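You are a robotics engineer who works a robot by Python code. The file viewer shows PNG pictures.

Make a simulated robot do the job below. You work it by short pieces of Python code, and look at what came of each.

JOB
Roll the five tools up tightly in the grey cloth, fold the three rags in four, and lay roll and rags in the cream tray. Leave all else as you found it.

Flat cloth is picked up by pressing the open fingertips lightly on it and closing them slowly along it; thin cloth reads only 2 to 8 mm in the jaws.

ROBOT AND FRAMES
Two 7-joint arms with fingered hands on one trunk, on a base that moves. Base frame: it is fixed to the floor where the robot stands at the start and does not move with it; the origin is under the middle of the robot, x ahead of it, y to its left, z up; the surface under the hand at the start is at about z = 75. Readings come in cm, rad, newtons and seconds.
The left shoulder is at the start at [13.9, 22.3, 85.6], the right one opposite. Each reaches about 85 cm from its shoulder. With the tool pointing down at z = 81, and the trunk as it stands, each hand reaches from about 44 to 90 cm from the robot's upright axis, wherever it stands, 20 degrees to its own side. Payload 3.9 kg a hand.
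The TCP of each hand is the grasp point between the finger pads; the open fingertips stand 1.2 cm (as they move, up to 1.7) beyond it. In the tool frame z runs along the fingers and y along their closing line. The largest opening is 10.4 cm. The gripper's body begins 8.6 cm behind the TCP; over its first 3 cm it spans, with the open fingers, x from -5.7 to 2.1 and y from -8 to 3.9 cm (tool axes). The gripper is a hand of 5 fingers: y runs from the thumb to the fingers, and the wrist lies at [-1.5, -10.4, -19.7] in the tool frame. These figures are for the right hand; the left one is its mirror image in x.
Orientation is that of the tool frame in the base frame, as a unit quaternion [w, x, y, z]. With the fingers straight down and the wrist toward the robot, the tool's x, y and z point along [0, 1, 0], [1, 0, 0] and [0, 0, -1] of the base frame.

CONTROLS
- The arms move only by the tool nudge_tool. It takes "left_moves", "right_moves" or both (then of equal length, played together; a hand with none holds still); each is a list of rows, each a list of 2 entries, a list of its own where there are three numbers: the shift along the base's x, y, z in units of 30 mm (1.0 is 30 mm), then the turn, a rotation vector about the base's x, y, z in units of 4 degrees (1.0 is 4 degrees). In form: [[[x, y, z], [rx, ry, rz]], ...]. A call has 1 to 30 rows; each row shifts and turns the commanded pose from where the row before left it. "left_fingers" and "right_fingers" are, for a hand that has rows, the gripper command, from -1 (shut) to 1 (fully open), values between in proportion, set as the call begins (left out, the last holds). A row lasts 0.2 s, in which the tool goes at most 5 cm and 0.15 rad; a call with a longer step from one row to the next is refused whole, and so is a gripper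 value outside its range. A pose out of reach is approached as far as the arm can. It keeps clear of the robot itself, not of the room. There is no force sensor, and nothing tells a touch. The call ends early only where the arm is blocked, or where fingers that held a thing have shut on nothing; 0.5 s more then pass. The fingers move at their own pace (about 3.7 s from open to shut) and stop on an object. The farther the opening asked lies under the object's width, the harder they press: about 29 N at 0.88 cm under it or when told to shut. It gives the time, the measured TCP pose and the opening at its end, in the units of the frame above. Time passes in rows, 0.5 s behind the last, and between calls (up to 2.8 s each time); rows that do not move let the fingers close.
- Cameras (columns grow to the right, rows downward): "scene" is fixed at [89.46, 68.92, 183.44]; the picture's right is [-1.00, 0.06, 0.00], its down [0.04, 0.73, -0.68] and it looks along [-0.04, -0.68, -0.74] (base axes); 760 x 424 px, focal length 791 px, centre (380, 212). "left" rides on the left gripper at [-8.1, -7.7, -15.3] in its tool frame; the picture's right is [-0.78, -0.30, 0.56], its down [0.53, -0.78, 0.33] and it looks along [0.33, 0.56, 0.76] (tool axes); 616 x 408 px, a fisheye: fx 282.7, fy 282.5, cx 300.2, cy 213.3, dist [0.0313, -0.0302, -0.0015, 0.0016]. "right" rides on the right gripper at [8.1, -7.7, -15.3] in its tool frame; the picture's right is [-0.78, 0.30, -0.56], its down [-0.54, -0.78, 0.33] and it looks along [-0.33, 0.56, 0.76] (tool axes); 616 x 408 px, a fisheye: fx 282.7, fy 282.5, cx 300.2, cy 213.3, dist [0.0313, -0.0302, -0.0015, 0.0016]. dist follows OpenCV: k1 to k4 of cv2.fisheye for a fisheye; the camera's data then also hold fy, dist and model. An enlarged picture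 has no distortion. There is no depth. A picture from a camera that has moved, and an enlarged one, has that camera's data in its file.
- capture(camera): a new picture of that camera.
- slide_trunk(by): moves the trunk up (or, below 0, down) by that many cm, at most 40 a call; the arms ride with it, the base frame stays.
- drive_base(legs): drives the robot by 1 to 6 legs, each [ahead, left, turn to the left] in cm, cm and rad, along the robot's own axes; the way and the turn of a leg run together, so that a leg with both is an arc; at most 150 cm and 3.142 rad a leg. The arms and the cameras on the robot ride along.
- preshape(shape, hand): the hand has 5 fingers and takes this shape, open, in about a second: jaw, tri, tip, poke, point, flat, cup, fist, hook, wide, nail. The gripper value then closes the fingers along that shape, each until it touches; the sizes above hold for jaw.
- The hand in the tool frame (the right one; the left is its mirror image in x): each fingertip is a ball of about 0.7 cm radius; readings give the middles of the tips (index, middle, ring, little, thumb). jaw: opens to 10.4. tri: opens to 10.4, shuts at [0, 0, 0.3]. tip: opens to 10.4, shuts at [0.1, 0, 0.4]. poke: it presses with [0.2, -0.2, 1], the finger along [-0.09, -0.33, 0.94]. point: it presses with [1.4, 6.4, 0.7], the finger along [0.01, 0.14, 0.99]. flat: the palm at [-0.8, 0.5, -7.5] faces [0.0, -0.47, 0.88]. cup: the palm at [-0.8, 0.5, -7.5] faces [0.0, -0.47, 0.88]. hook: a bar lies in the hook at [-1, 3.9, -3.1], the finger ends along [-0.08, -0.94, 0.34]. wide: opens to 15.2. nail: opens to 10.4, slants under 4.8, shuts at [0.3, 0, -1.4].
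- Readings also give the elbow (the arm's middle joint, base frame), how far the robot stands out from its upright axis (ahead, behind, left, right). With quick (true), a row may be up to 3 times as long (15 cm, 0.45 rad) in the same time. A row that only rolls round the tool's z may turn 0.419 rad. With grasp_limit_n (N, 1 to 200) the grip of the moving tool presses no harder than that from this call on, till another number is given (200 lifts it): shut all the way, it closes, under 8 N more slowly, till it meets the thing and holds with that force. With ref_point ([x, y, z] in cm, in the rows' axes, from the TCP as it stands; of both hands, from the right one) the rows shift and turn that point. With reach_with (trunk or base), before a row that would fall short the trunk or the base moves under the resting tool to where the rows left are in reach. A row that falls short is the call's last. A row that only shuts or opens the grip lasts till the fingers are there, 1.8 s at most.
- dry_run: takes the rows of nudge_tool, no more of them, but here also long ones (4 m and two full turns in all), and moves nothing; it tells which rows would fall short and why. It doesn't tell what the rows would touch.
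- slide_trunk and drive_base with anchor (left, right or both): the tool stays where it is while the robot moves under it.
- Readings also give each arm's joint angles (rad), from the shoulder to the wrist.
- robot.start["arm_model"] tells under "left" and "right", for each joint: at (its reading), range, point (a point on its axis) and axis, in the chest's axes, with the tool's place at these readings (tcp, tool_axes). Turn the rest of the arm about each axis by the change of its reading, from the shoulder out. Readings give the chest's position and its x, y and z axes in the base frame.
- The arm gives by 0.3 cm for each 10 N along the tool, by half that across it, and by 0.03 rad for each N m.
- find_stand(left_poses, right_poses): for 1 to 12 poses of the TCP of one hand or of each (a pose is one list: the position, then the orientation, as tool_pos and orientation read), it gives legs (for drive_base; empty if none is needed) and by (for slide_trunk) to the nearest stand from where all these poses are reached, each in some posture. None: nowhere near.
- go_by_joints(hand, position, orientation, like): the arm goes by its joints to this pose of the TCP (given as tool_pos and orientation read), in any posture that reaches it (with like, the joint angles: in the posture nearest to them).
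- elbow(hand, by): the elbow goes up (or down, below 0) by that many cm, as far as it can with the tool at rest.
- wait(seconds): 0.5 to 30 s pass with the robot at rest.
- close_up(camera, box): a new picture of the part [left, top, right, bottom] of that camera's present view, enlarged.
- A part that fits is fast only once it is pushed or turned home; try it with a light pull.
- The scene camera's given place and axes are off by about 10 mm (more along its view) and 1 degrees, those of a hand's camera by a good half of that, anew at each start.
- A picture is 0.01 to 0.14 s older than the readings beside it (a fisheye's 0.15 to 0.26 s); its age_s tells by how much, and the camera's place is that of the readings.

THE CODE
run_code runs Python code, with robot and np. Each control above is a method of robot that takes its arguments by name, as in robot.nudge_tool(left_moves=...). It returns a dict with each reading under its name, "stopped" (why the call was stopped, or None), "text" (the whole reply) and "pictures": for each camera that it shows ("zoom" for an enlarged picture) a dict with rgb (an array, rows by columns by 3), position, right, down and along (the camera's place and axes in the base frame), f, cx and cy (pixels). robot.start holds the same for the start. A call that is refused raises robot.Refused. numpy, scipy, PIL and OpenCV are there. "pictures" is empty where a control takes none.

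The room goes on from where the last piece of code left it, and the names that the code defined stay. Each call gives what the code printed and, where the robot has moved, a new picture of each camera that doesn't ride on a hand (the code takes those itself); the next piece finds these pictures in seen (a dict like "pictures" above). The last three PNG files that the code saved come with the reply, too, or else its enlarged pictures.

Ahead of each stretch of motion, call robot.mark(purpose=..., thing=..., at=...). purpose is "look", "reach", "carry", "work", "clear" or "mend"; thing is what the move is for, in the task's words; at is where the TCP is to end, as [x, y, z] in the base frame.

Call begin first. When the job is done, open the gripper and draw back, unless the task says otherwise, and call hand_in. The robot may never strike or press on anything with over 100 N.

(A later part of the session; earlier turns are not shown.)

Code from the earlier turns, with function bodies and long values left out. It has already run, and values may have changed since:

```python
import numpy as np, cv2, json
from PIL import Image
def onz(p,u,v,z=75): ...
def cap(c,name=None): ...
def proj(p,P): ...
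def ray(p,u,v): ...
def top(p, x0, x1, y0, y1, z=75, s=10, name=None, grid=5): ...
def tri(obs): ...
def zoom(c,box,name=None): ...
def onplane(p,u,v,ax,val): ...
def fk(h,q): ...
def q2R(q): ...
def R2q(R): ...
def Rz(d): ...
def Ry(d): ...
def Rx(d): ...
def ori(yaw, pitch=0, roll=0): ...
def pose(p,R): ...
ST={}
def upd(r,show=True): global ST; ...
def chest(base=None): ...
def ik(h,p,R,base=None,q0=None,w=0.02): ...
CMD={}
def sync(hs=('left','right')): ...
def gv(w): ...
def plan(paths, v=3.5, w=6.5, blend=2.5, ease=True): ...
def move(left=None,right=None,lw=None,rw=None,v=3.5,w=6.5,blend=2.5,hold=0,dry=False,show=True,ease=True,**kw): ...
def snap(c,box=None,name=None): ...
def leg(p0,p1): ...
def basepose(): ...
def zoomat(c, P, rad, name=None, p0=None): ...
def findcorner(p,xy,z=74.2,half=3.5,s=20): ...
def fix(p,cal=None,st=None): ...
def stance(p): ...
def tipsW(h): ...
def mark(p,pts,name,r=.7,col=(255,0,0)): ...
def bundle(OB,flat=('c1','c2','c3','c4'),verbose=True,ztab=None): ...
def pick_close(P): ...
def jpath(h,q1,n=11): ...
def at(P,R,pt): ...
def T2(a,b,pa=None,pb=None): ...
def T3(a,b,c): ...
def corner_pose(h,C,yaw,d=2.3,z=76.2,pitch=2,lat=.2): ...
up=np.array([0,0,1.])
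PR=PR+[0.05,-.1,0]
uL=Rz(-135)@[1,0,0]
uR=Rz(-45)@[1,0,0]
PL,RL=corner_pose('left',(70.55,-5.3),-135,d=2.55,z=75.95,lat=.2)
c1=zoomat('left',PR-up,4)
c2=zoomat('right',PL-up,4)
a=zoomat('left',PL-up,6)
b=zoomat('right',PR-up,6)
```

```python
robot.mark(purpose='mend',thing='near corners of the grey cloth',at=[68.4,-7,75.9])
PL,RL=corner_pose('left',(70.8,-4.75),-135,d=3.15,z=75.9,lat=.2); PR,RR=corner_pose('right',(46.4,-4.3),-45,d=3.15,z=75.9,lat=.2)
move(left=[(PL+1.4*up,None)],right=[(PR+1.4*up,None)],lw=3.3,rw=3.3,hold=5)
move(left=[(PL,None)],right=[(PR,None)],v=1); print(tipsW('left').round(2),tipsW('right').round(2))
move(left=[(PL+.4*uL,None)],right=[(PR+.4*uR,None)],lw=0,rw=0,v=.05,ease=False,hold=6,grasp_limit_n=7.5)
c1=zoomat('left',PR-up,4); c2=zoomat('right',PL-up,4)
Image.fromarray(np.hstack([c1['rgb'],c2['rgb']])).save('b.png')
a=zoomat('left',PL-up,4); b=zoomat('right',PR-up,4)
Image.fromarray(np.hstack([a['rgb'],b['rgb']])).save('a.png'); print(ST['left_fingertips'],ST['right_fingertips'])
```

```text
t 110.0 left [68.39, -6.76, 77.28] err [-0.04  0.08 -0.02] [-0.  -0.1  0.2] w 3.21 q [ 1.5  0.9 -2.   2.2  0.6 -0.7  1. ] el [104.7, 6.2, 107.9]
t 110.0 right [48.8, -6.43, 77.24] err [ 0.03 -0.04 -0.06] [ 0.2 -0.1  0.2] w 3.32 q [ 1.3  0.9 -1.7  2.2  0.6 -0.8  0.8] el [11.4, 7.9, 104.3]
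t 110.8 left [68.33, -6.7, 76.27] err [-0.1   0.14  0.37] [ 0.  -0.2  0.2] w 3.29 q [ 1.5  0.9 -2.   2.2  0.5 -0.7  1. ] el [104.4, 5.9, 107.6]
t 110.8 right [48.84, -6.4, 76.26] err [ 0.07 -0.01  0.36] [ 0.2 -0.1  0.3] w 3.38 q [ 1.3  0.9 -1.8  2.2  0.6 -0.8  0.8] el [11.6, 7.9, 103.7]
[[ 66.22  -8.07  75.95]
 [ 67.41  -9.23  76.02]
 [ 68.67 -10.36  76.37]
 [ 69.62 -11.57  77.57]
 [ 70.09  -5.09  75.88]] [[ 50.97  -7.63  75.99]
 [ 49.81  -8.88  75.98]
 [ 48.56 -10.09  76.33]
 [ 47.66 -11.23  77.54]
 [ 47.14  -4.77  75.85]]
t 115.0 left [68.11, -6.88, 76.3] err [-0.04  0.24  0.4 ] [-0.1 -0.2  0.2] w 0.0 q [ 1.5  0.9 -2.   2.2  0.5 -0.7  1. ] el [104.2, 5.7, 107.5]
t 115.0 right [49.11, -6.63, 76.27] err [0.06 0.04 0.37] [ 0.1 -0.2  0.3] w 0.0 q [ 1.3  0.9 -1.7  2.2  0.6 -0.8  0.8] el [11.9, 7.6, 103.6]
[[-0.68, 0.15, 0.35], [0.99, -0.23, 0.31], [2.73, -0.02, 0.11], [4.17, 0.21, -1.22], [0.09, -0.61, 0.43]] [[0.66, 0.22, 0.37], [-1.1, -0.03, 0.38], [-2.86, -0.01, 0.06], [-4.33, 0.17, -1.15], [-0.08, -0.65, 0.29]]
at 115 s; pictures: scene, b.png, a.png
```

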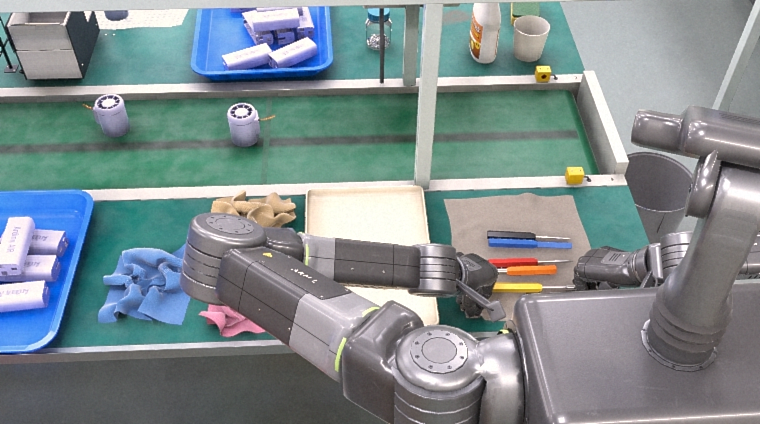

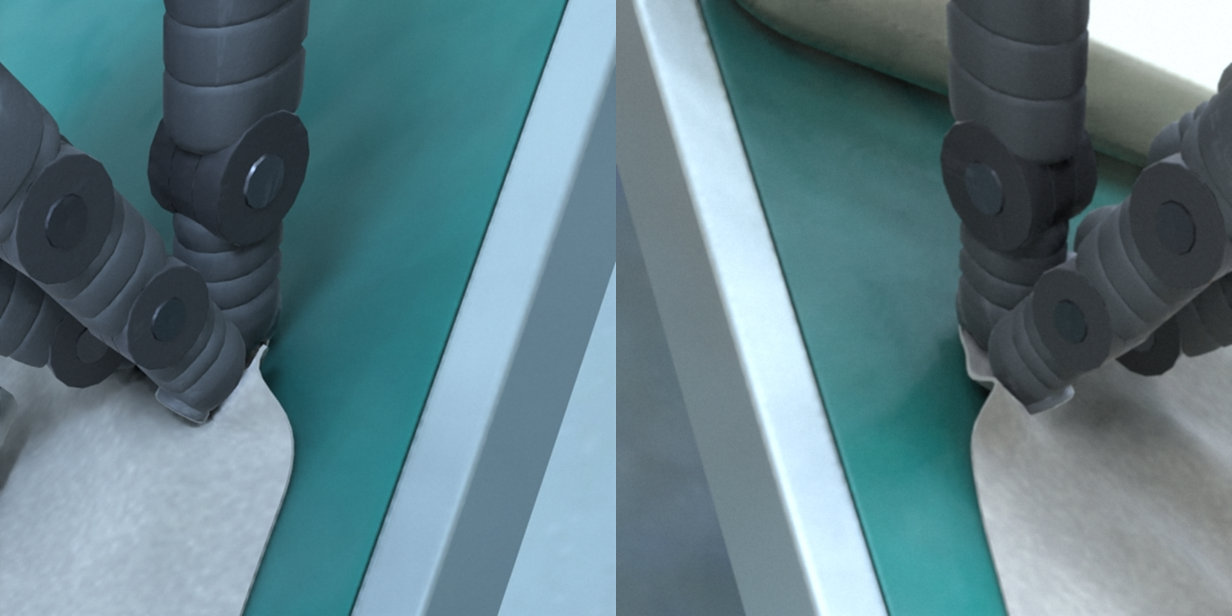

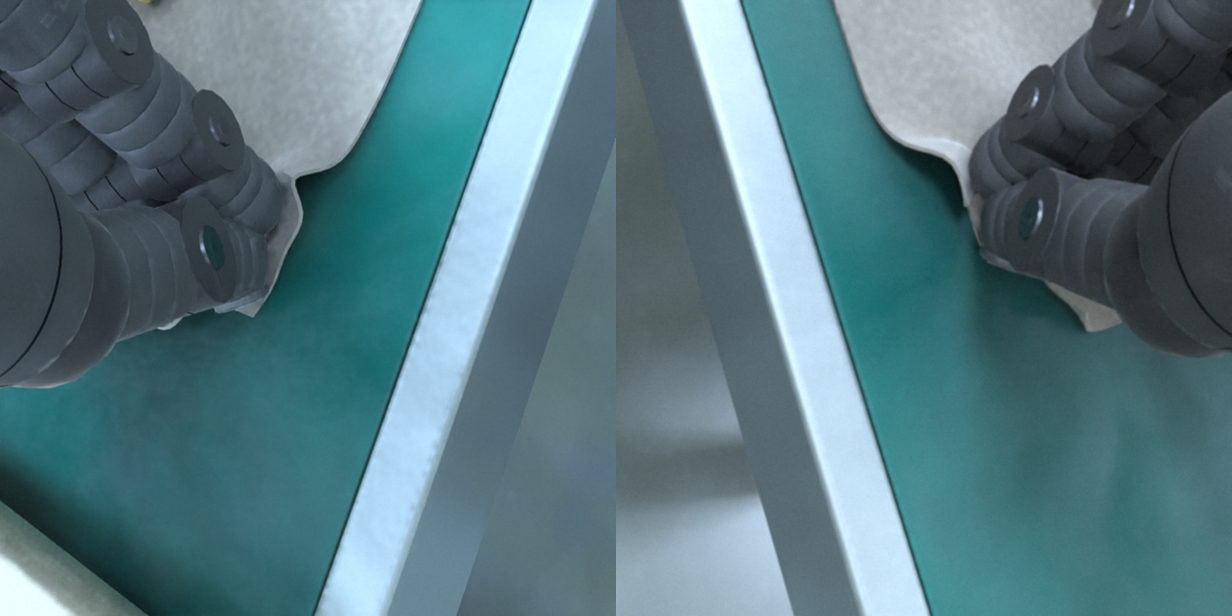

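```python
robot.mark(purpose='work',thing='near edge of the grey cloth, folded over the tools',at=[68,-23,78.5])
move(left=[((68.1,-7.3,78.3),None)],right=[((49.1,-7.0,78.3),None)],v=.6,grasp_limit_n=12)
c1=zoomat('left',PR,4); c2=zoomat('right',PL,4)
Image.fromarray(np.hstack([c1['rgb'],c2['rgb']])).save('b.png')
a=zoomat('left',PL,4); b=zoomat('right',PR,4)
Image.fromarray(np.hstack([a['rgb'],b['rgb']])).save('a.png'); print(ST['left_fingertips'],ST['right_fingertips'])
```

```text
t 116.7 left [68.04, -7.28, 78.23] err [-0.06  0.02 -0.07] [-0.  -0.1  0.2] w 0.0 q [ 1.5  0.9 -2.   2.2  0.6 -0.7  1. ] el [104.5, 5.7, 108.7]
t 116.7 right [49.09, -7.14, 78.33] err [-0.01 -0.14  0.03] [ 0.2 -0.1  0.2] w 0.0 q [ 1.3  0.9 -1.7  2.2  0.7 -0.8  0.8] el [11.6, 7.5, 104.7]
[[-0.55, 0.35, 0.53], [1.11, 0.31, 0.43], [2.76, 0.43, 0.05], [4.19, 0.53, -1.2], [0.09, -0.52, 0.41]] [[0.6, 0.35, 0.44], [-1.15, 0.35, 0.4], [-2.72, 0.43, 0.01], [-4.32, 0.62, -1.17], [-0.1, -0.41, 0.35]]
at 118 s; pictures: scene, b.png, a.png
```

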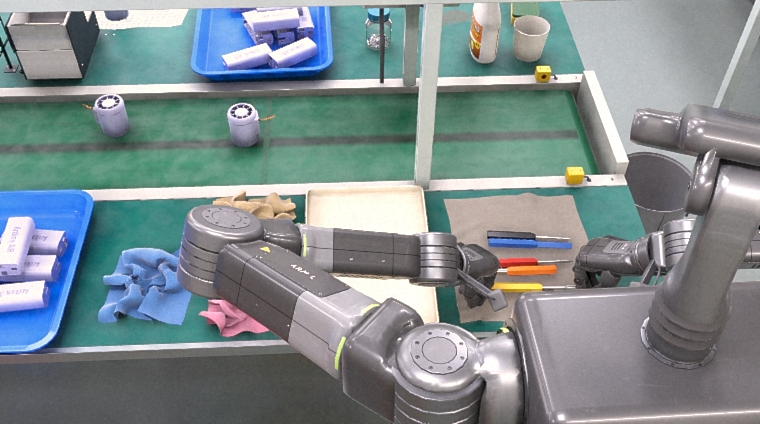

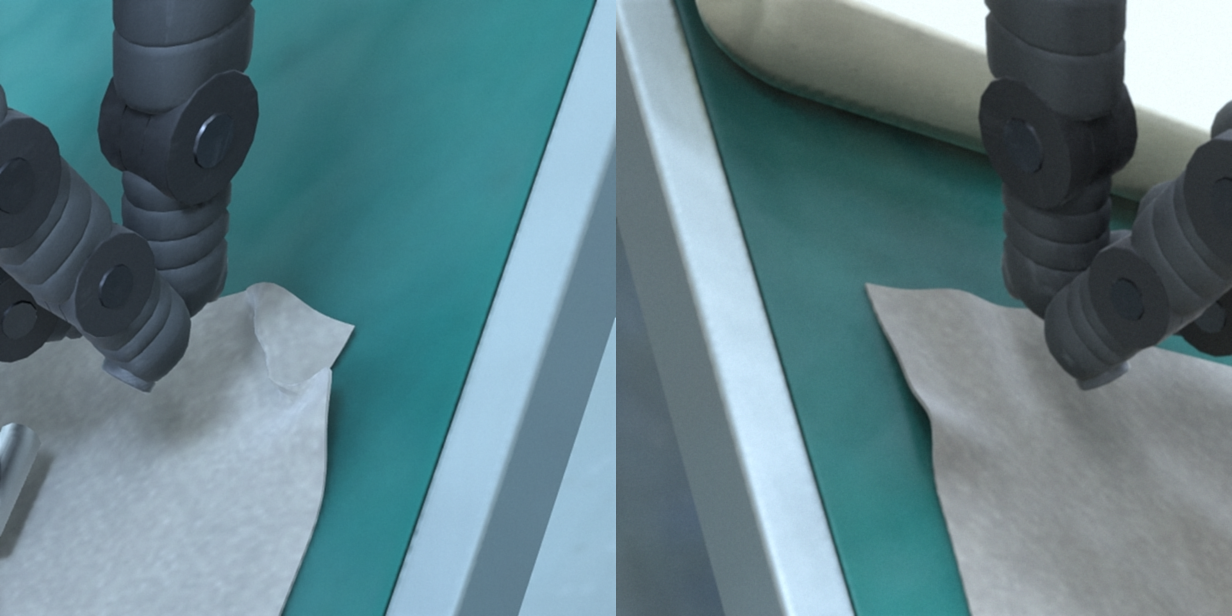

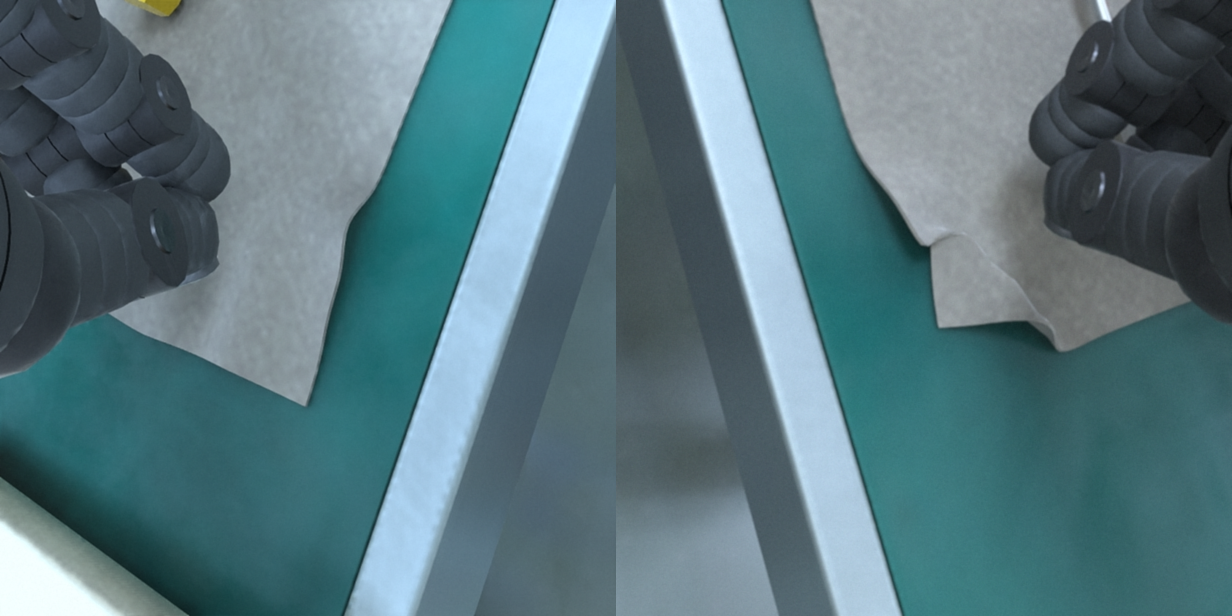

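```python
a=zoomat('left',PL-up,6); top(fix(a),62,76,-14,0,z=75,s=40,grid=1,name='a.png')
robot.mark(purpose='mend',thing='near left corner of the grey cloth',at=[68,-7.4,76])
PL,RL=corner_pose('left',(70.8,-4.75),-135,d=3.9,z=76.05,lat=.2)
move(left=[(PL+1.3*up,None)],lw=4.8,hold=8)
move(left=[(PL,None)],v=1); print(tipsW('left').round(2))
ims=[zoomat('right',PL,4.5)['rgb']]; ims2=[zoomat('left',PL,4.5)['rgb']]
for w_ in (2.8,1.3):
    move(left=[(None,None)],lw=w_,grasp_limit_n=12); ims.append(zoomat('right',PL,4.5)['rgb']); ims2.append(zoomat('left',PL,4.5)['rgb']); print(ST['left_fingertips'])
Image.fromarray(np.vstack([np.hstack(ims),np.hstack(ims2)])).resize((1500,1000)).save('b.png')
```

```text
t 121.5 left [67.89, -7.34, 77.3] err [-0.01  0.03 -0.05] [-0.  -0.1  0.2] w 4.75 q [ 1.5  0.9 -2.   2.2  0.6 -0.7  1. ] el [104.2, 5.6, 108.1]
t 122.4 left [67.81, -7.32, 76.26] err [-0.09  0.05  0.21] [ 0.  -0.2  0.2] w 4.79 q [ 1.5  0.9 -2.   2.2  0.5 -0.7  1. ] el [104.0, 5.5, 107.3]
[[ 65.23  -9.12  75.96]
 [ 66.46 -10.31  75.97]
 [ 67.53 -11.57  76.16]
 [ 68.57 -12.64  77.56]
 [ 70.26  -5.05  75.81]]
t 123.8 left [67.78, -7.37, 76.06] err [-0.12 -0.    0.01] [-0.  -0.1  0.2] w 2.08 q [ 1.5  0.9 -2.   2.2  0.5 -0.7  1. ] el [104.0, 5.5, 107.2]
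[[-0.58, 1.29, 0.26], [1.07, 1.6, 0.31], [2.76, 1.24, 0.02], [4.3, 1.49, -1.16], [-0.13, -1.0, 0.09]]
t 124.5 left [67.81, -7.37, 76.06] err [-0.09 -0.    0.01] [-0.  -0.1  0.2] w 1.19 q [ 1.5  0.9 -2.   2.2  0.5 -0.7  1. ] el [104.0, 5.5, 107.2]
[[-0.55, 0.88, 0.29], [1.11, 0.91, 0.17], [2.88, 0.75, 0.08], [4.29, 1.03, -1.2], [-0.08, -0.51, 0.03]]
at 125 s; pictures: scene, a.png, b.png
```

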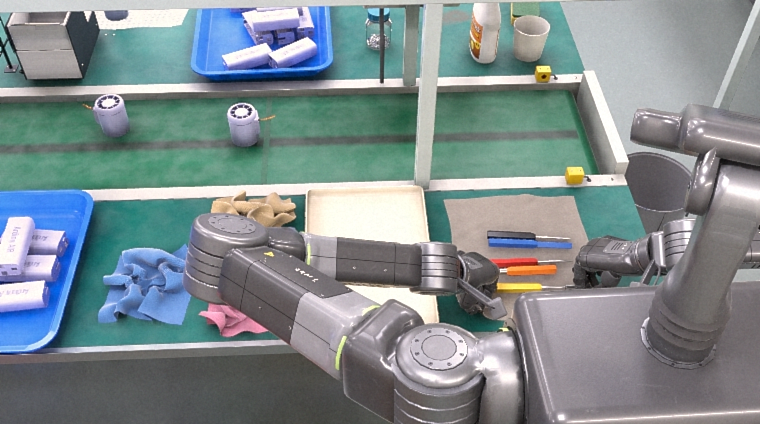

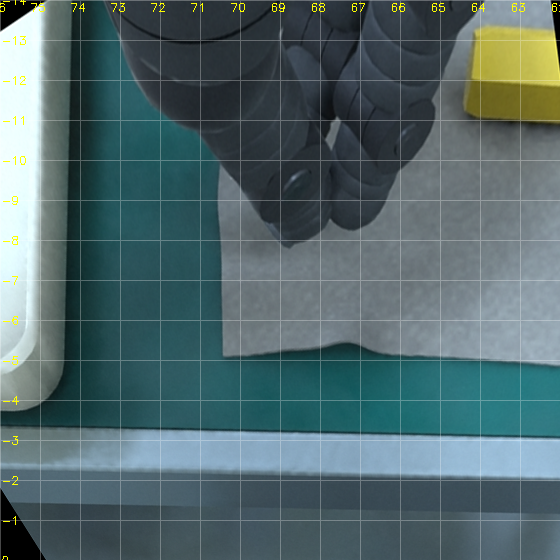

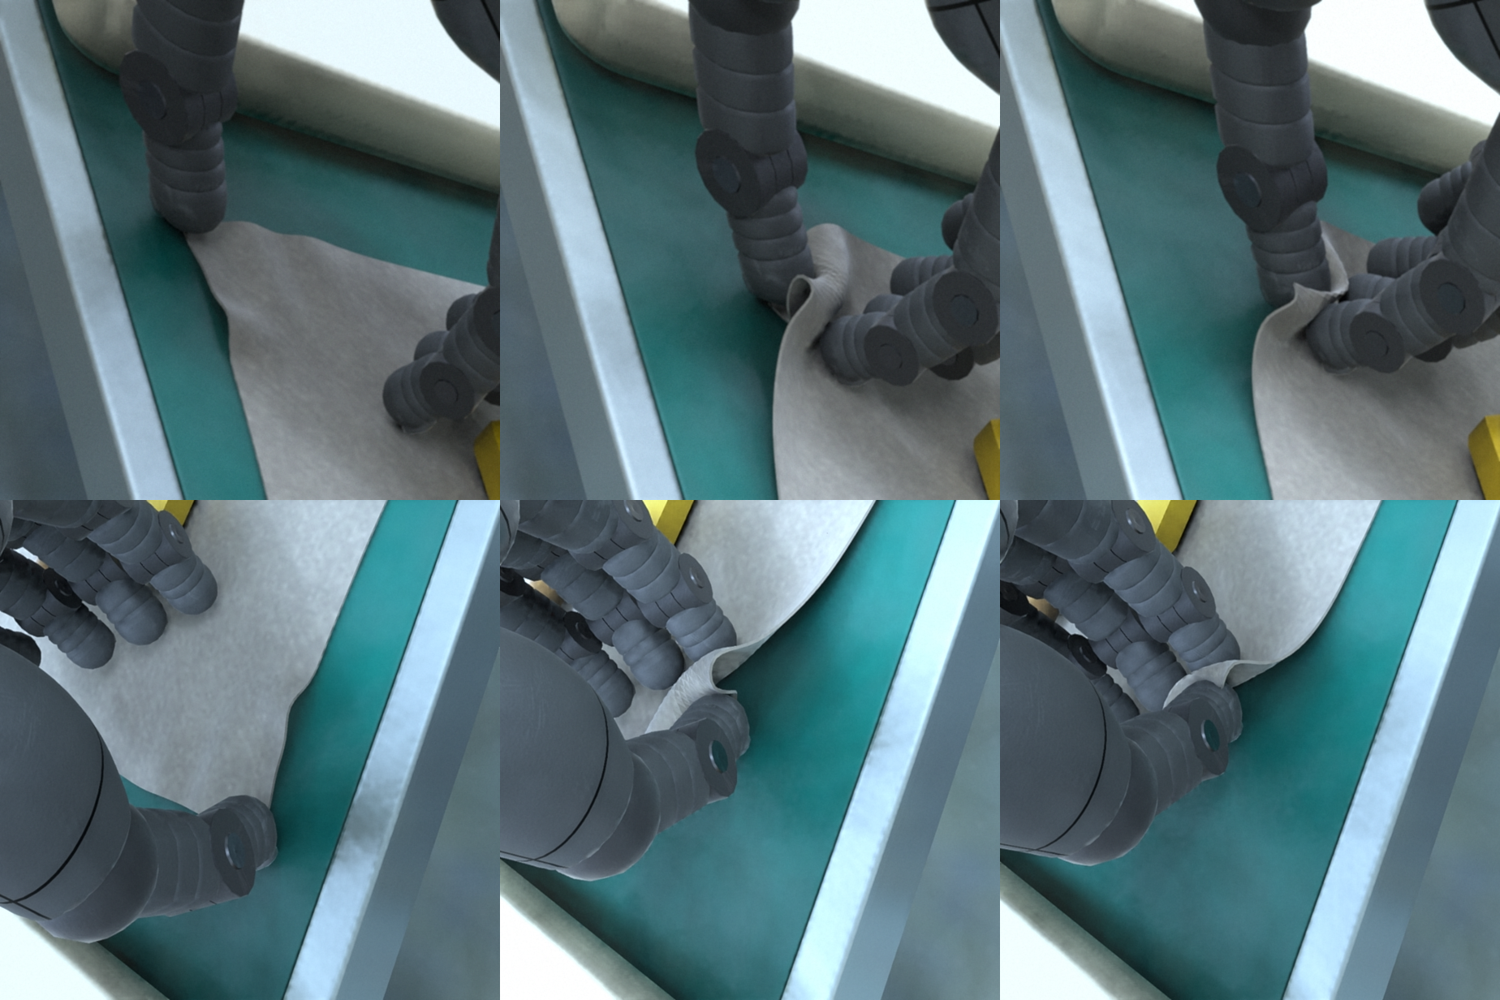

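```python
ims=[];ims2=[]
def two(): ims.append(zoomat('right',PL,4.5)['rgb']); ims2.append(zoomat('left',PL,4.5)['rgb']); print(ST['left_fingertips'])
move(left=[(PL+.25*up,None)],lw=.3,v=.1,ease=False,hold=2); two()
move(left=[(PL+1*up,None)],v=.4,ease=False); two()
move(left=[(PL+2.2*up,None)],v=.6,ease=False); two()
Image.fromarray(np.vstack([np.hstack(ims),np.hstack(ims2)])).resize((1500,1000)).save('b.png')
```

```text
t 126.2 left [67.83, -7.38, 76.27] err [-0.07 -0.01 -0.03] [-0.  -0.1  0.2] w 0.43 q [ 1.5  0.9 -2.   2.2  0.5 -0.7  1. ] el [104.0, 5.5, 107.3]
[[-0.67, 0.78, 0.4], [1.01, 0.48, 0.22], [2.82, 0.34, -0.02], [4.34, 0.47, -1.27], [-0.02, -0.46, 0.14]]
t 127.2 left [67.85, -7.3, 77.0] err [-0.05  0.07 -0.05] [-0.  -0.1  0.2] w 0.0 q [ 1.5  0.9 -2.   2.2  0.6 -0.7  1. ] el [104.1, 5.4, 108.1]
[[-0.6, 0.71, 0.45], [1.08, 0.48, 0.39], [2.86, 0.18, -0.08], [4.23, 0.27, -1.18], [0.03, -0.83, 0.37]]
t 128.1 left [67.81, -7.35, 78.24] err [-0.09  0.02 -0.01] [-0.  -0.1  0.2] w 0.0 q [ 1.5  0.9 -2.   2.2  0.6 -0.7  1. ] el [104.3, 5.5, 108.8]
[[-0.59, 0.56, 0.51], [1.15, 0.37, 0.42], [2.72, -0.01, 0.09], [4.16, 0.24, -1.22], [0.03, -0.83, 0.37]]
at 128 s; pictures: scene, b.png
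```

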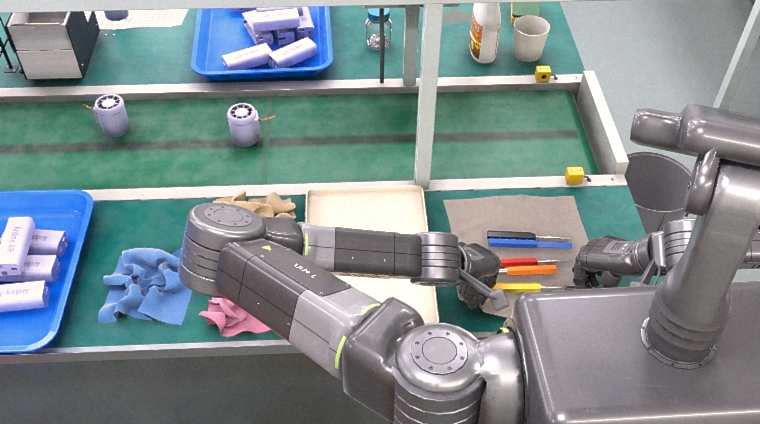

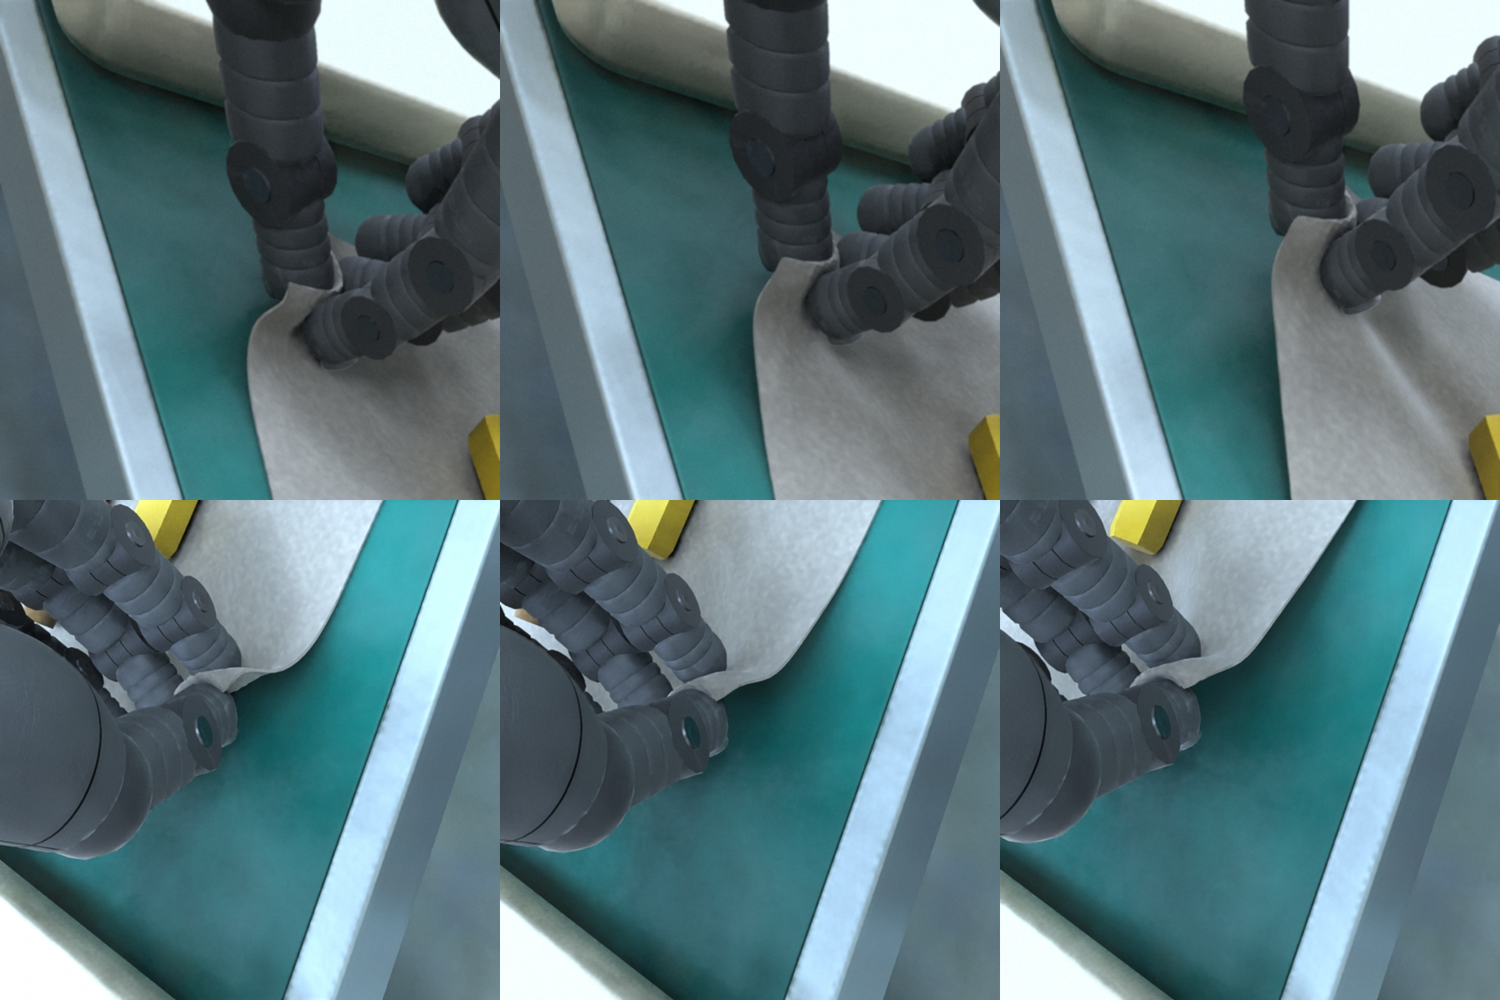

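```python
p=zoomat('left',(48.5,-7,75.5),5.5,'b.png'); R4=zoomat('right',(48.5,-7,75.5),5.5,'c.png')
top(fix(R4),42,58,-14,0,z=75,s=40,grid=1,name='a.png');
```

```text
at 128 s; pictures: b.png, c.png, a.png
```

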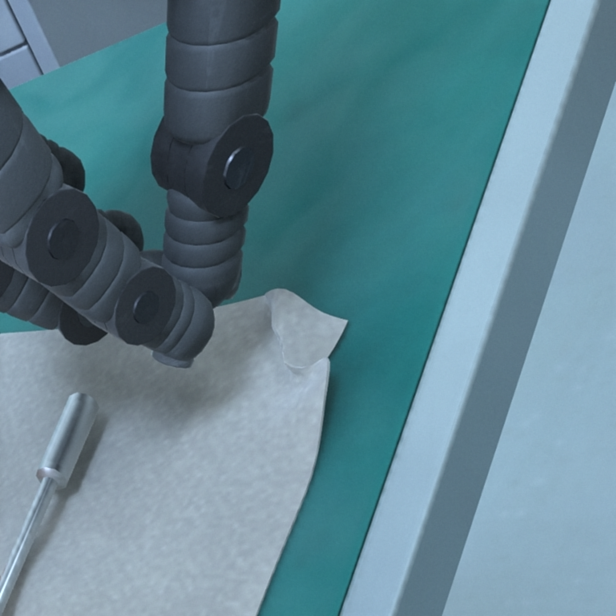

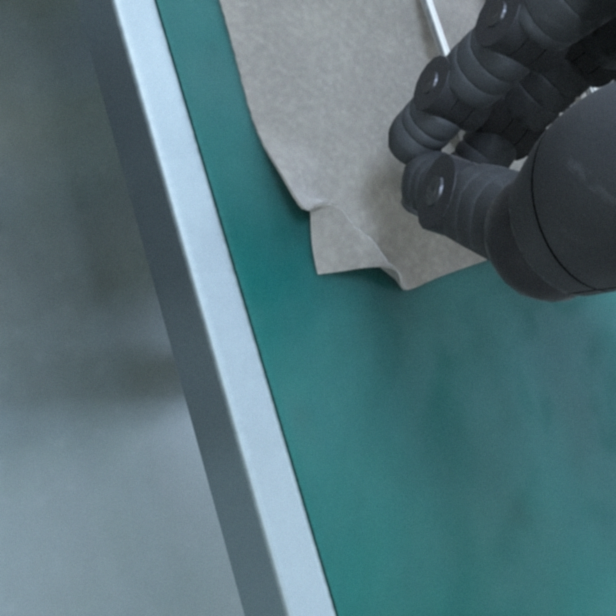

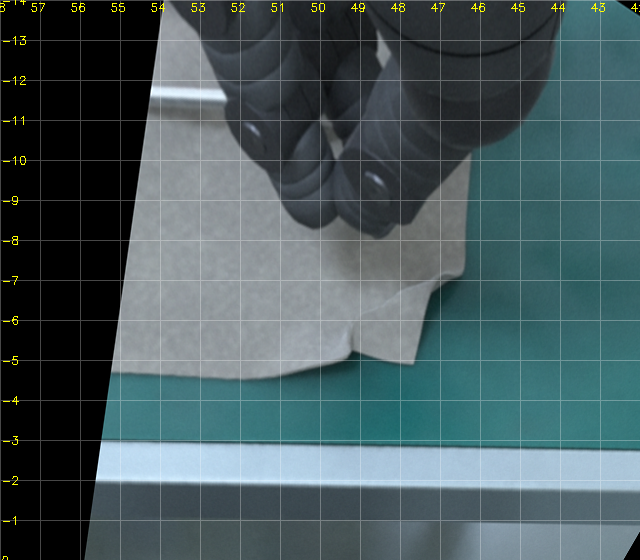

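```python
def pinch(poses,w0,wend=.3,lift=.25,adv=0.,n=None):
    # poses {hand:(P,R)} already pressed; close along the cloth and ease off at the end
    n=n or max(2,int(round((w0-1.4)/2.8/.2)))
    a={}
    for h in poses:
        u=CMD[h][1][:,1].copy(); u[2]=0; u/=np.linalg.norm(u)
        rows=[[(u*adv/n/3).tolist(),[0,0,0]]]*n+[[[0,0,lift/2/3],[0,0,0]]]*2+[[[0,0,0],[0,0,0]]]*2
        a[h+'_moves']=rows; a[h+'_fingers']=gv(wend); CMD[h]=(CMD[h][0]+u*adv+lift*up,CMD[h][1])
    r=upd(robot.nudge_tool(**a),False)
    for h in poses: print(h,ST[h+'_tool_pos'],ST[h+'_grip_width'],ST[h+'_fingertips'],r['stopped'])
robot.mark(purpose='mend',thing='near right corner of the grey cloth',at=[49.3,-6.2,76.1])
PR=np.array([49.3,-6.25,76.08]); RR=ori(-40,2)
move(right=[(PR+1.6*up,RR)],rw=3.9,hold=7)
move(right=[(PR,None)],v=1); print(tipsW('right').round(2))
ims=[];ims2=[]
def twoR(): ims.append(zoomat('left',PR,4.5)['rgb']); ims2.append(zoomat('right',PR,4.5)['rgb'])
twoR(); pinch({'right':0},3.9); twoR()
move(right=[(PR+2.2*up+[0,-.5,0],None)],v=.6,ease=False); twoR(); print(ST['right_fingertips'])
Image.fromarray(np.vstack([np.hstack(ims),np.hstack(ims2)])).resize((1500,1000)).save('b.png')
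```

```text
t 129.7 right [49.32, -6.38, 77.68] err [ 0.02 -0.13  0.  ] [ 0.2 -0.2 -0.3] w 3.85 q [ 1.3  0.9 -1.8  2.2  0.7 -0.8  0.7] el [11.6, 7.4, 105.2]
t 130.4 right [49.34, -6.37, 76.29] err [ 0.04 -0.12  0.21] [ 0.2 -0.2  0.3] w 3.89 q [ 1.3  0.9 -1.8  2.2  0.7 -0.7  0.7] el [11.8, 7.4, 104.4]
[[ 51.79  -7.62  76.05]
 [ 50.83  -8.96  76.  ]
 [ 49.69 -10.19  76.38]
 [ 48.89 -11.44  77.63]
 [ 47.2   -4.6   75.93]]
right [49.36, -6.4, 76.28] 0.0 [[0.57, 0.37, 0.41], [-1.11, 0.24, 0.34], [-2.78, -0.01, -0.03], [-4.29, 0.26, -1.21], [0.01, -1.03, 0.24]] None
t 134.8 right [49.32, -6.88, 78.26] err [ 0.02 -0.13 -0.02] [ 0.2 -0.2  0.2] w 0.0 q [ 1.4  0.9 -1.8  2.2  0.7 -0.8  0.7] el [11.6, 7.2, 105.6]
[[0.63, 0.39, 0.36], [-1.11, 0.24, 0.34], [-2.78, -0.01, -0.03], [-4.29, 0.26, -1.21], [0.01, -1.03, 0.24]]
at 135 s; pictures: scene, b.png
```

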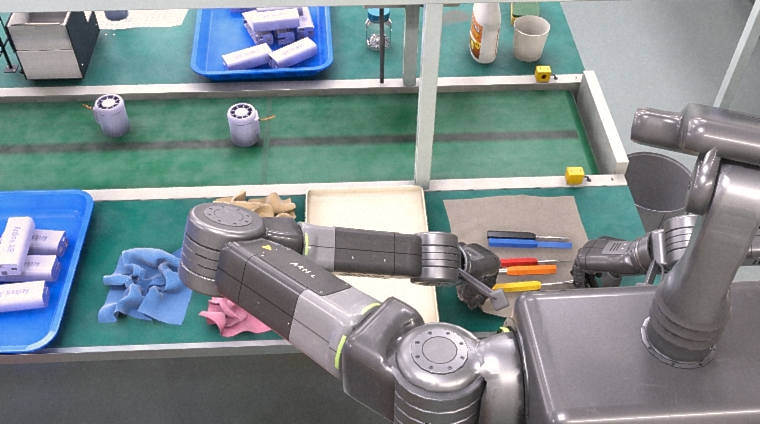

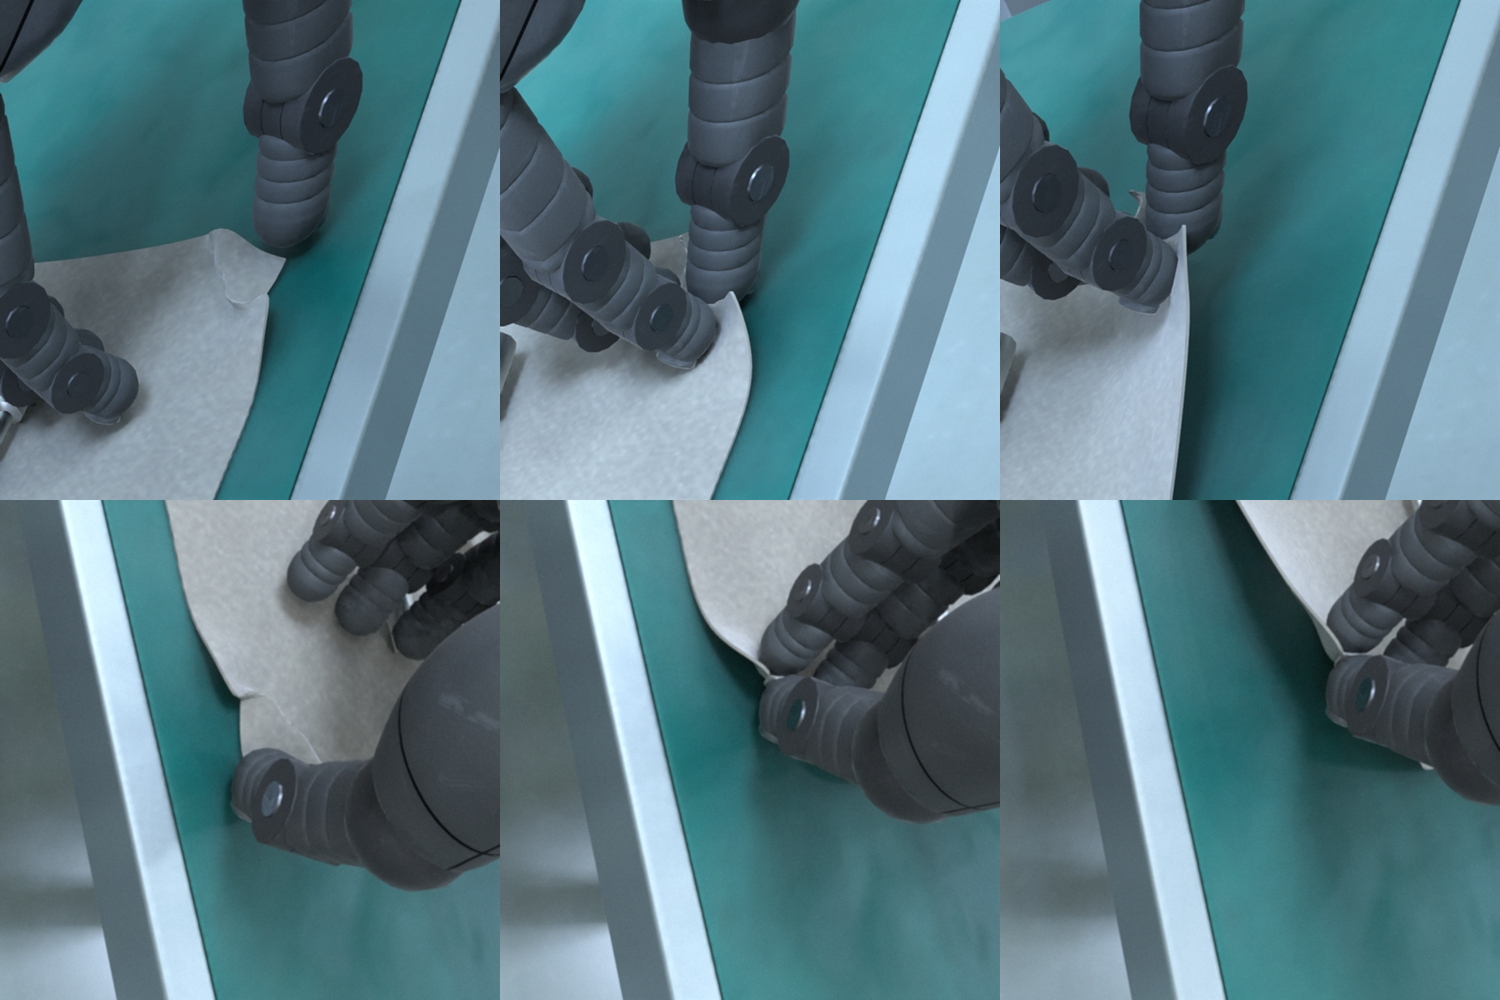

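```python
def edge(sf,phi,re=.95):
    f=np.radians(phi); L=sf-re*f
    return -4.9-sf+re*np.sin(f)+L*np.cos(f), 75.7-re*np.cos(f)+L*np.sin(f)
def both(yz,xl=67.8,xr=49.3,sk=.3,Rl=None,Rr=None):
    return dict(left=[((xl,y-sk,z),Rl) for y,z in yz],right=[((xr,y+sk,z),Rr) for y,z in yz])
robot.mark(purpose='work',thing='near edge of the grey cloth, folded over the tools',at=[67.8,-24.4,77.8])
yz=[edge(6.2,70),edge(6.5,100),edge(7.2,120),edge(8.6,122)]; print(np.round(yz,1))
move(**both(yz),v=[1,.8,.5,.45],blend=1)
p=zoomat('left',(58,-14,77),11,'b.png'); R4=zoomat('right',(58,-14,77),11,'c.png'); Sx=snap('scene',[430,165,620,335],'a.png')
```

```text
[[ -8.5  80.1]
 [-11.3  80.6]
 [-13.9  80.7]
 [-16.2  81.8]]
t 138.7 left [67.71, -16.48, 81.76] err [-0.09 -0.   -0.02] [-0.  -0.1  0.2] w 0.0 q [ 1.7  0.8 -2.   1.9  1.  -0.6  0.7] el [101.6, 2.8, 113.2]
t 138.7 right [49.31, -16.02, 81.78] err [ 0.01 -0.14 -0.  ] [ 0.2 -0.2  0.2] w 0.0 q [ 1.5  0.8 -1.8  1.9  1.1 -0.7  0.4] el [14.0, 4.0, 108.9]
at 139 s; pictures: scene, b.png, c.png, a.png
```

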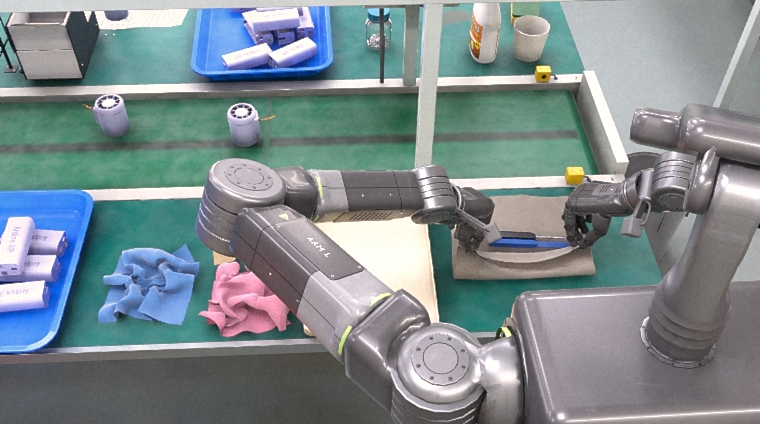

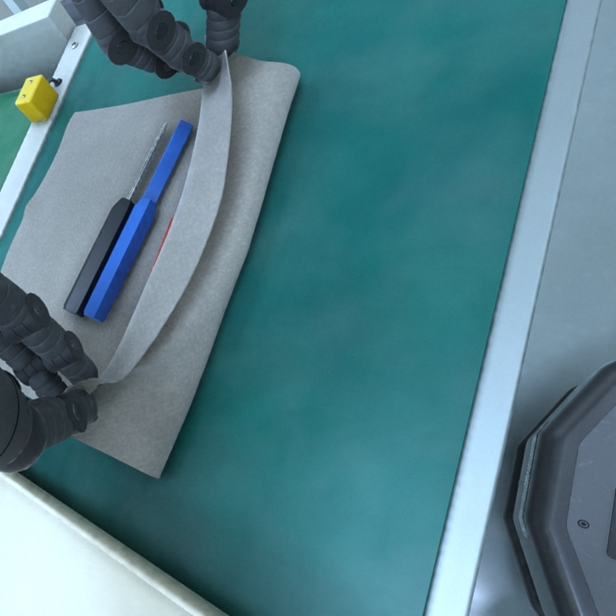

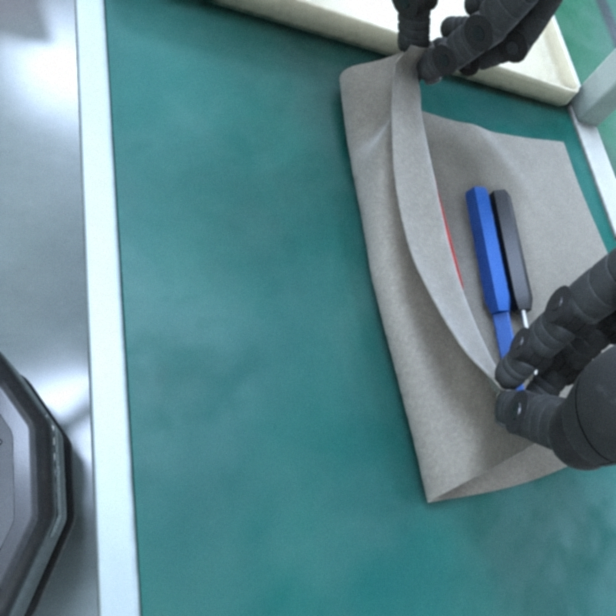

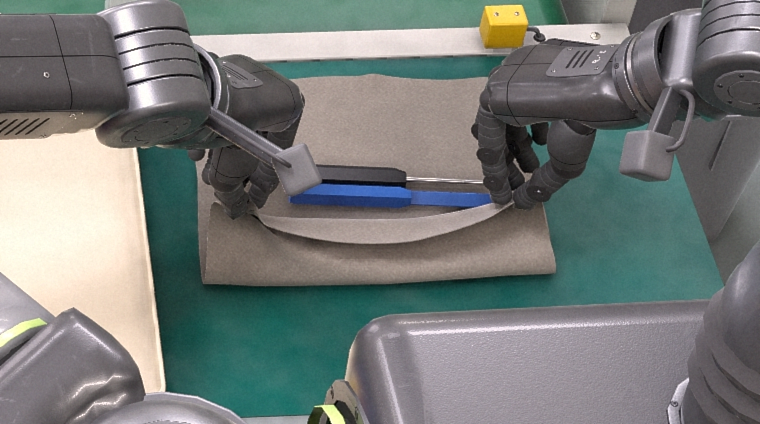

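```python
yz=[edge(9.2,125),edge(10.4,132)]; print(np.round(yz,1))
move(**both(yz,68.35,48.75),v=[.4,.45],blend=1)
p=zoomat('left',(58,-19,77),11,'b.png'); R4=zoomat('right',(58,-19,77),11,'c.png'); Sx=snap('scene',[430,165,620,335],'a.png')
```

```text
[[-17.4  82.1]
 [-20.1  82.4]]
t 141.5 left [68.32, -20.4, 82.38] err [-0.03 -0.01 -0.06] [ 0.1 -0.1  0.2] w 0.0 q [ 1.8  0.7 -2.1  1.8  1.2 -0.5  0.5] el [100.2, 1.8, 114.5]
t 141.5 right [48.77, -19.92, 82.41] err [ 0.02 -0.13 -0.03] [ 0.2 -0.2  0.2] w 0.0 q [ 1.6  0.7 -1.8  1.8  1.3 -0.7  0.2] el [15.1, 3.0, 109.4]
at 142 s; pictures: scene, b.png, c.png, a.png
```

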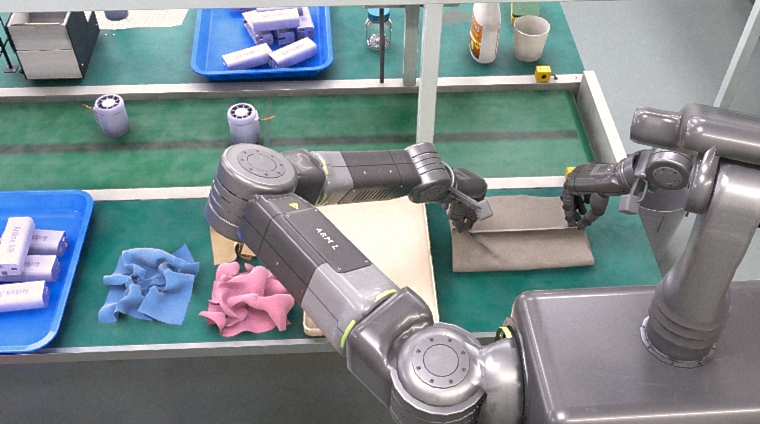

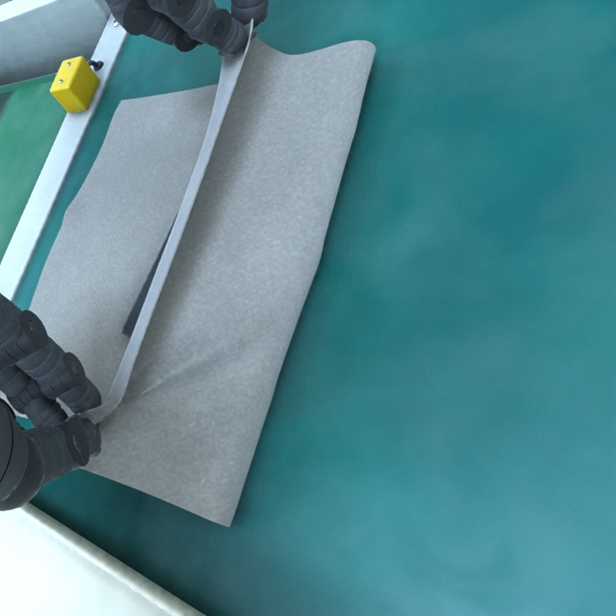

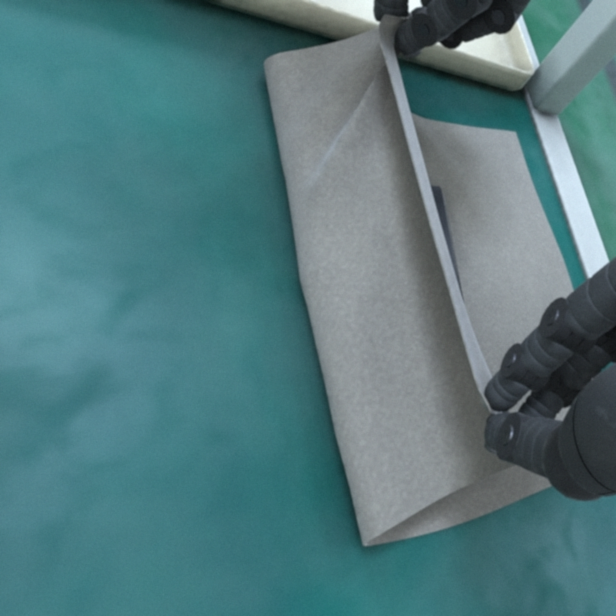

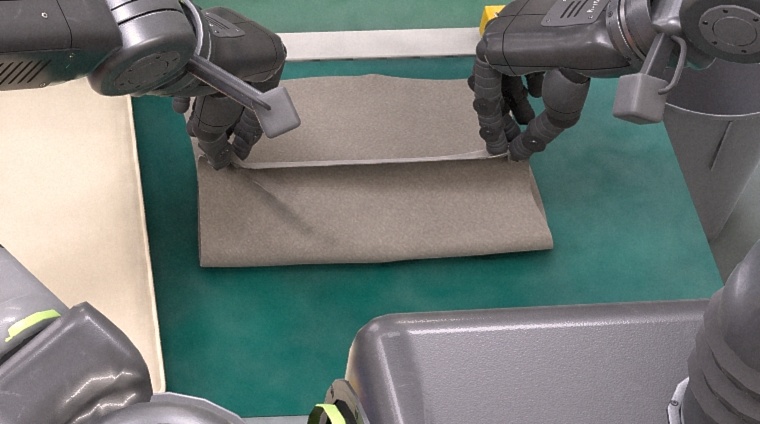

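```python
for uv in [(203,266),(300,264),(380,262),(460,255),(552,247)]: print('fold',onz(fix(Sx),*uv,75.3).round(1))
print('black butt',onz(fix(p),128,333,75.7).round(1))
print('edge mid',tri([(fix(p),181,240),(fix(R4),441,260)]))
p2=zoomat('right',(47,-17,76.5),6,'b.png')
top(fix(Sx),42,76,-38,-8,z=75.3,s=20,grid=2,name='a.png');
```

```text
fold [ 70.3 -15.6  75.3]
fold [ 63.5 -15.4  75.3]
fold [ 57.8 -15.3  75.3]
fold [ 52.1 -15.5  75.3]
fold [ 45.5 -15.9  75.3]
black butt [ 62.9 -24.   75.7]
edge mid (array([ 57.69885638, -21.76267166,  77.38559309]), [0.13, 0.13])
at 142 s; pictures: b.png, a.png
```

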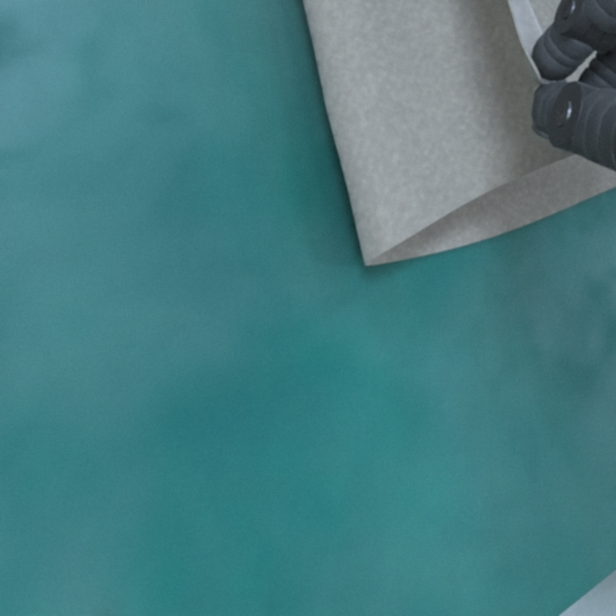

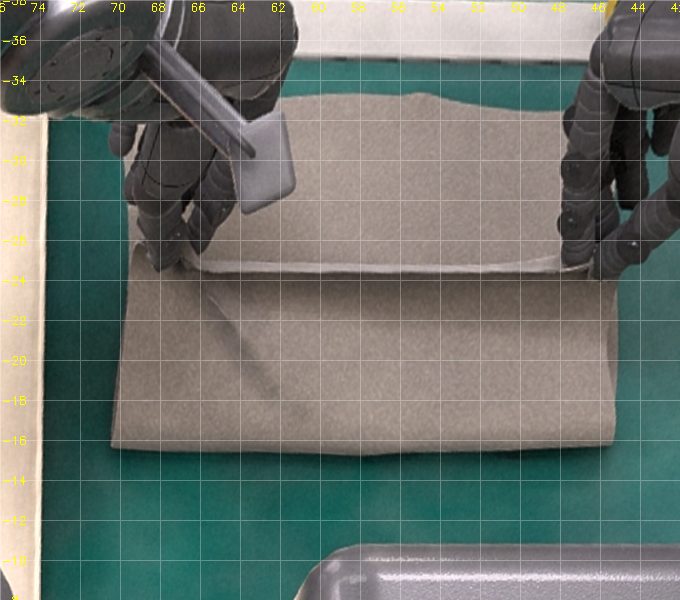

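```python
RL2=Rx(22)@ori(-135,2); RR2=Rx(22)@ori(-40,2)
move(left=[((68.35,-22.3,80.6),Rx(11)@ori(-135,2)),((68.35,-23.7,77.9),RL2)],right=[((48.75,-21.8,80.6),Rx(11)@ori(-40,2)),((48.75,-23.1,77.9),RR2)],v=.8,w=4)
p=zoomat('left',(58,-21,77),11,'b.png'); R4=zoomat('right',(58,-21,77),11,'c.png'); Sx=snap('scene',[430,165,620,335],'a.png')
```

```text
t 143.9 left [68.24, -23.68, 77.87] err [-0.11  0.02 -0.03] [-0.   0.1  0.1] w 0.0 q [ 1.6  0.5 -1.9  1.2  2.  -0.8 -0.2] el [94.3, -1.7, 109.3]
t 143.9 right [48.77, -23.2, 77.93] err [ 0.02 -0.1   0.03] [ 0.  -0.4  0.1] w 0.0 q [ 1.4  0.5 -1.7  1.2  1.9 -1.  -0.3] el [22.0, -0.9, 105.9]
at 145 s; pictures: scene, b.png, c.png, a.png
```

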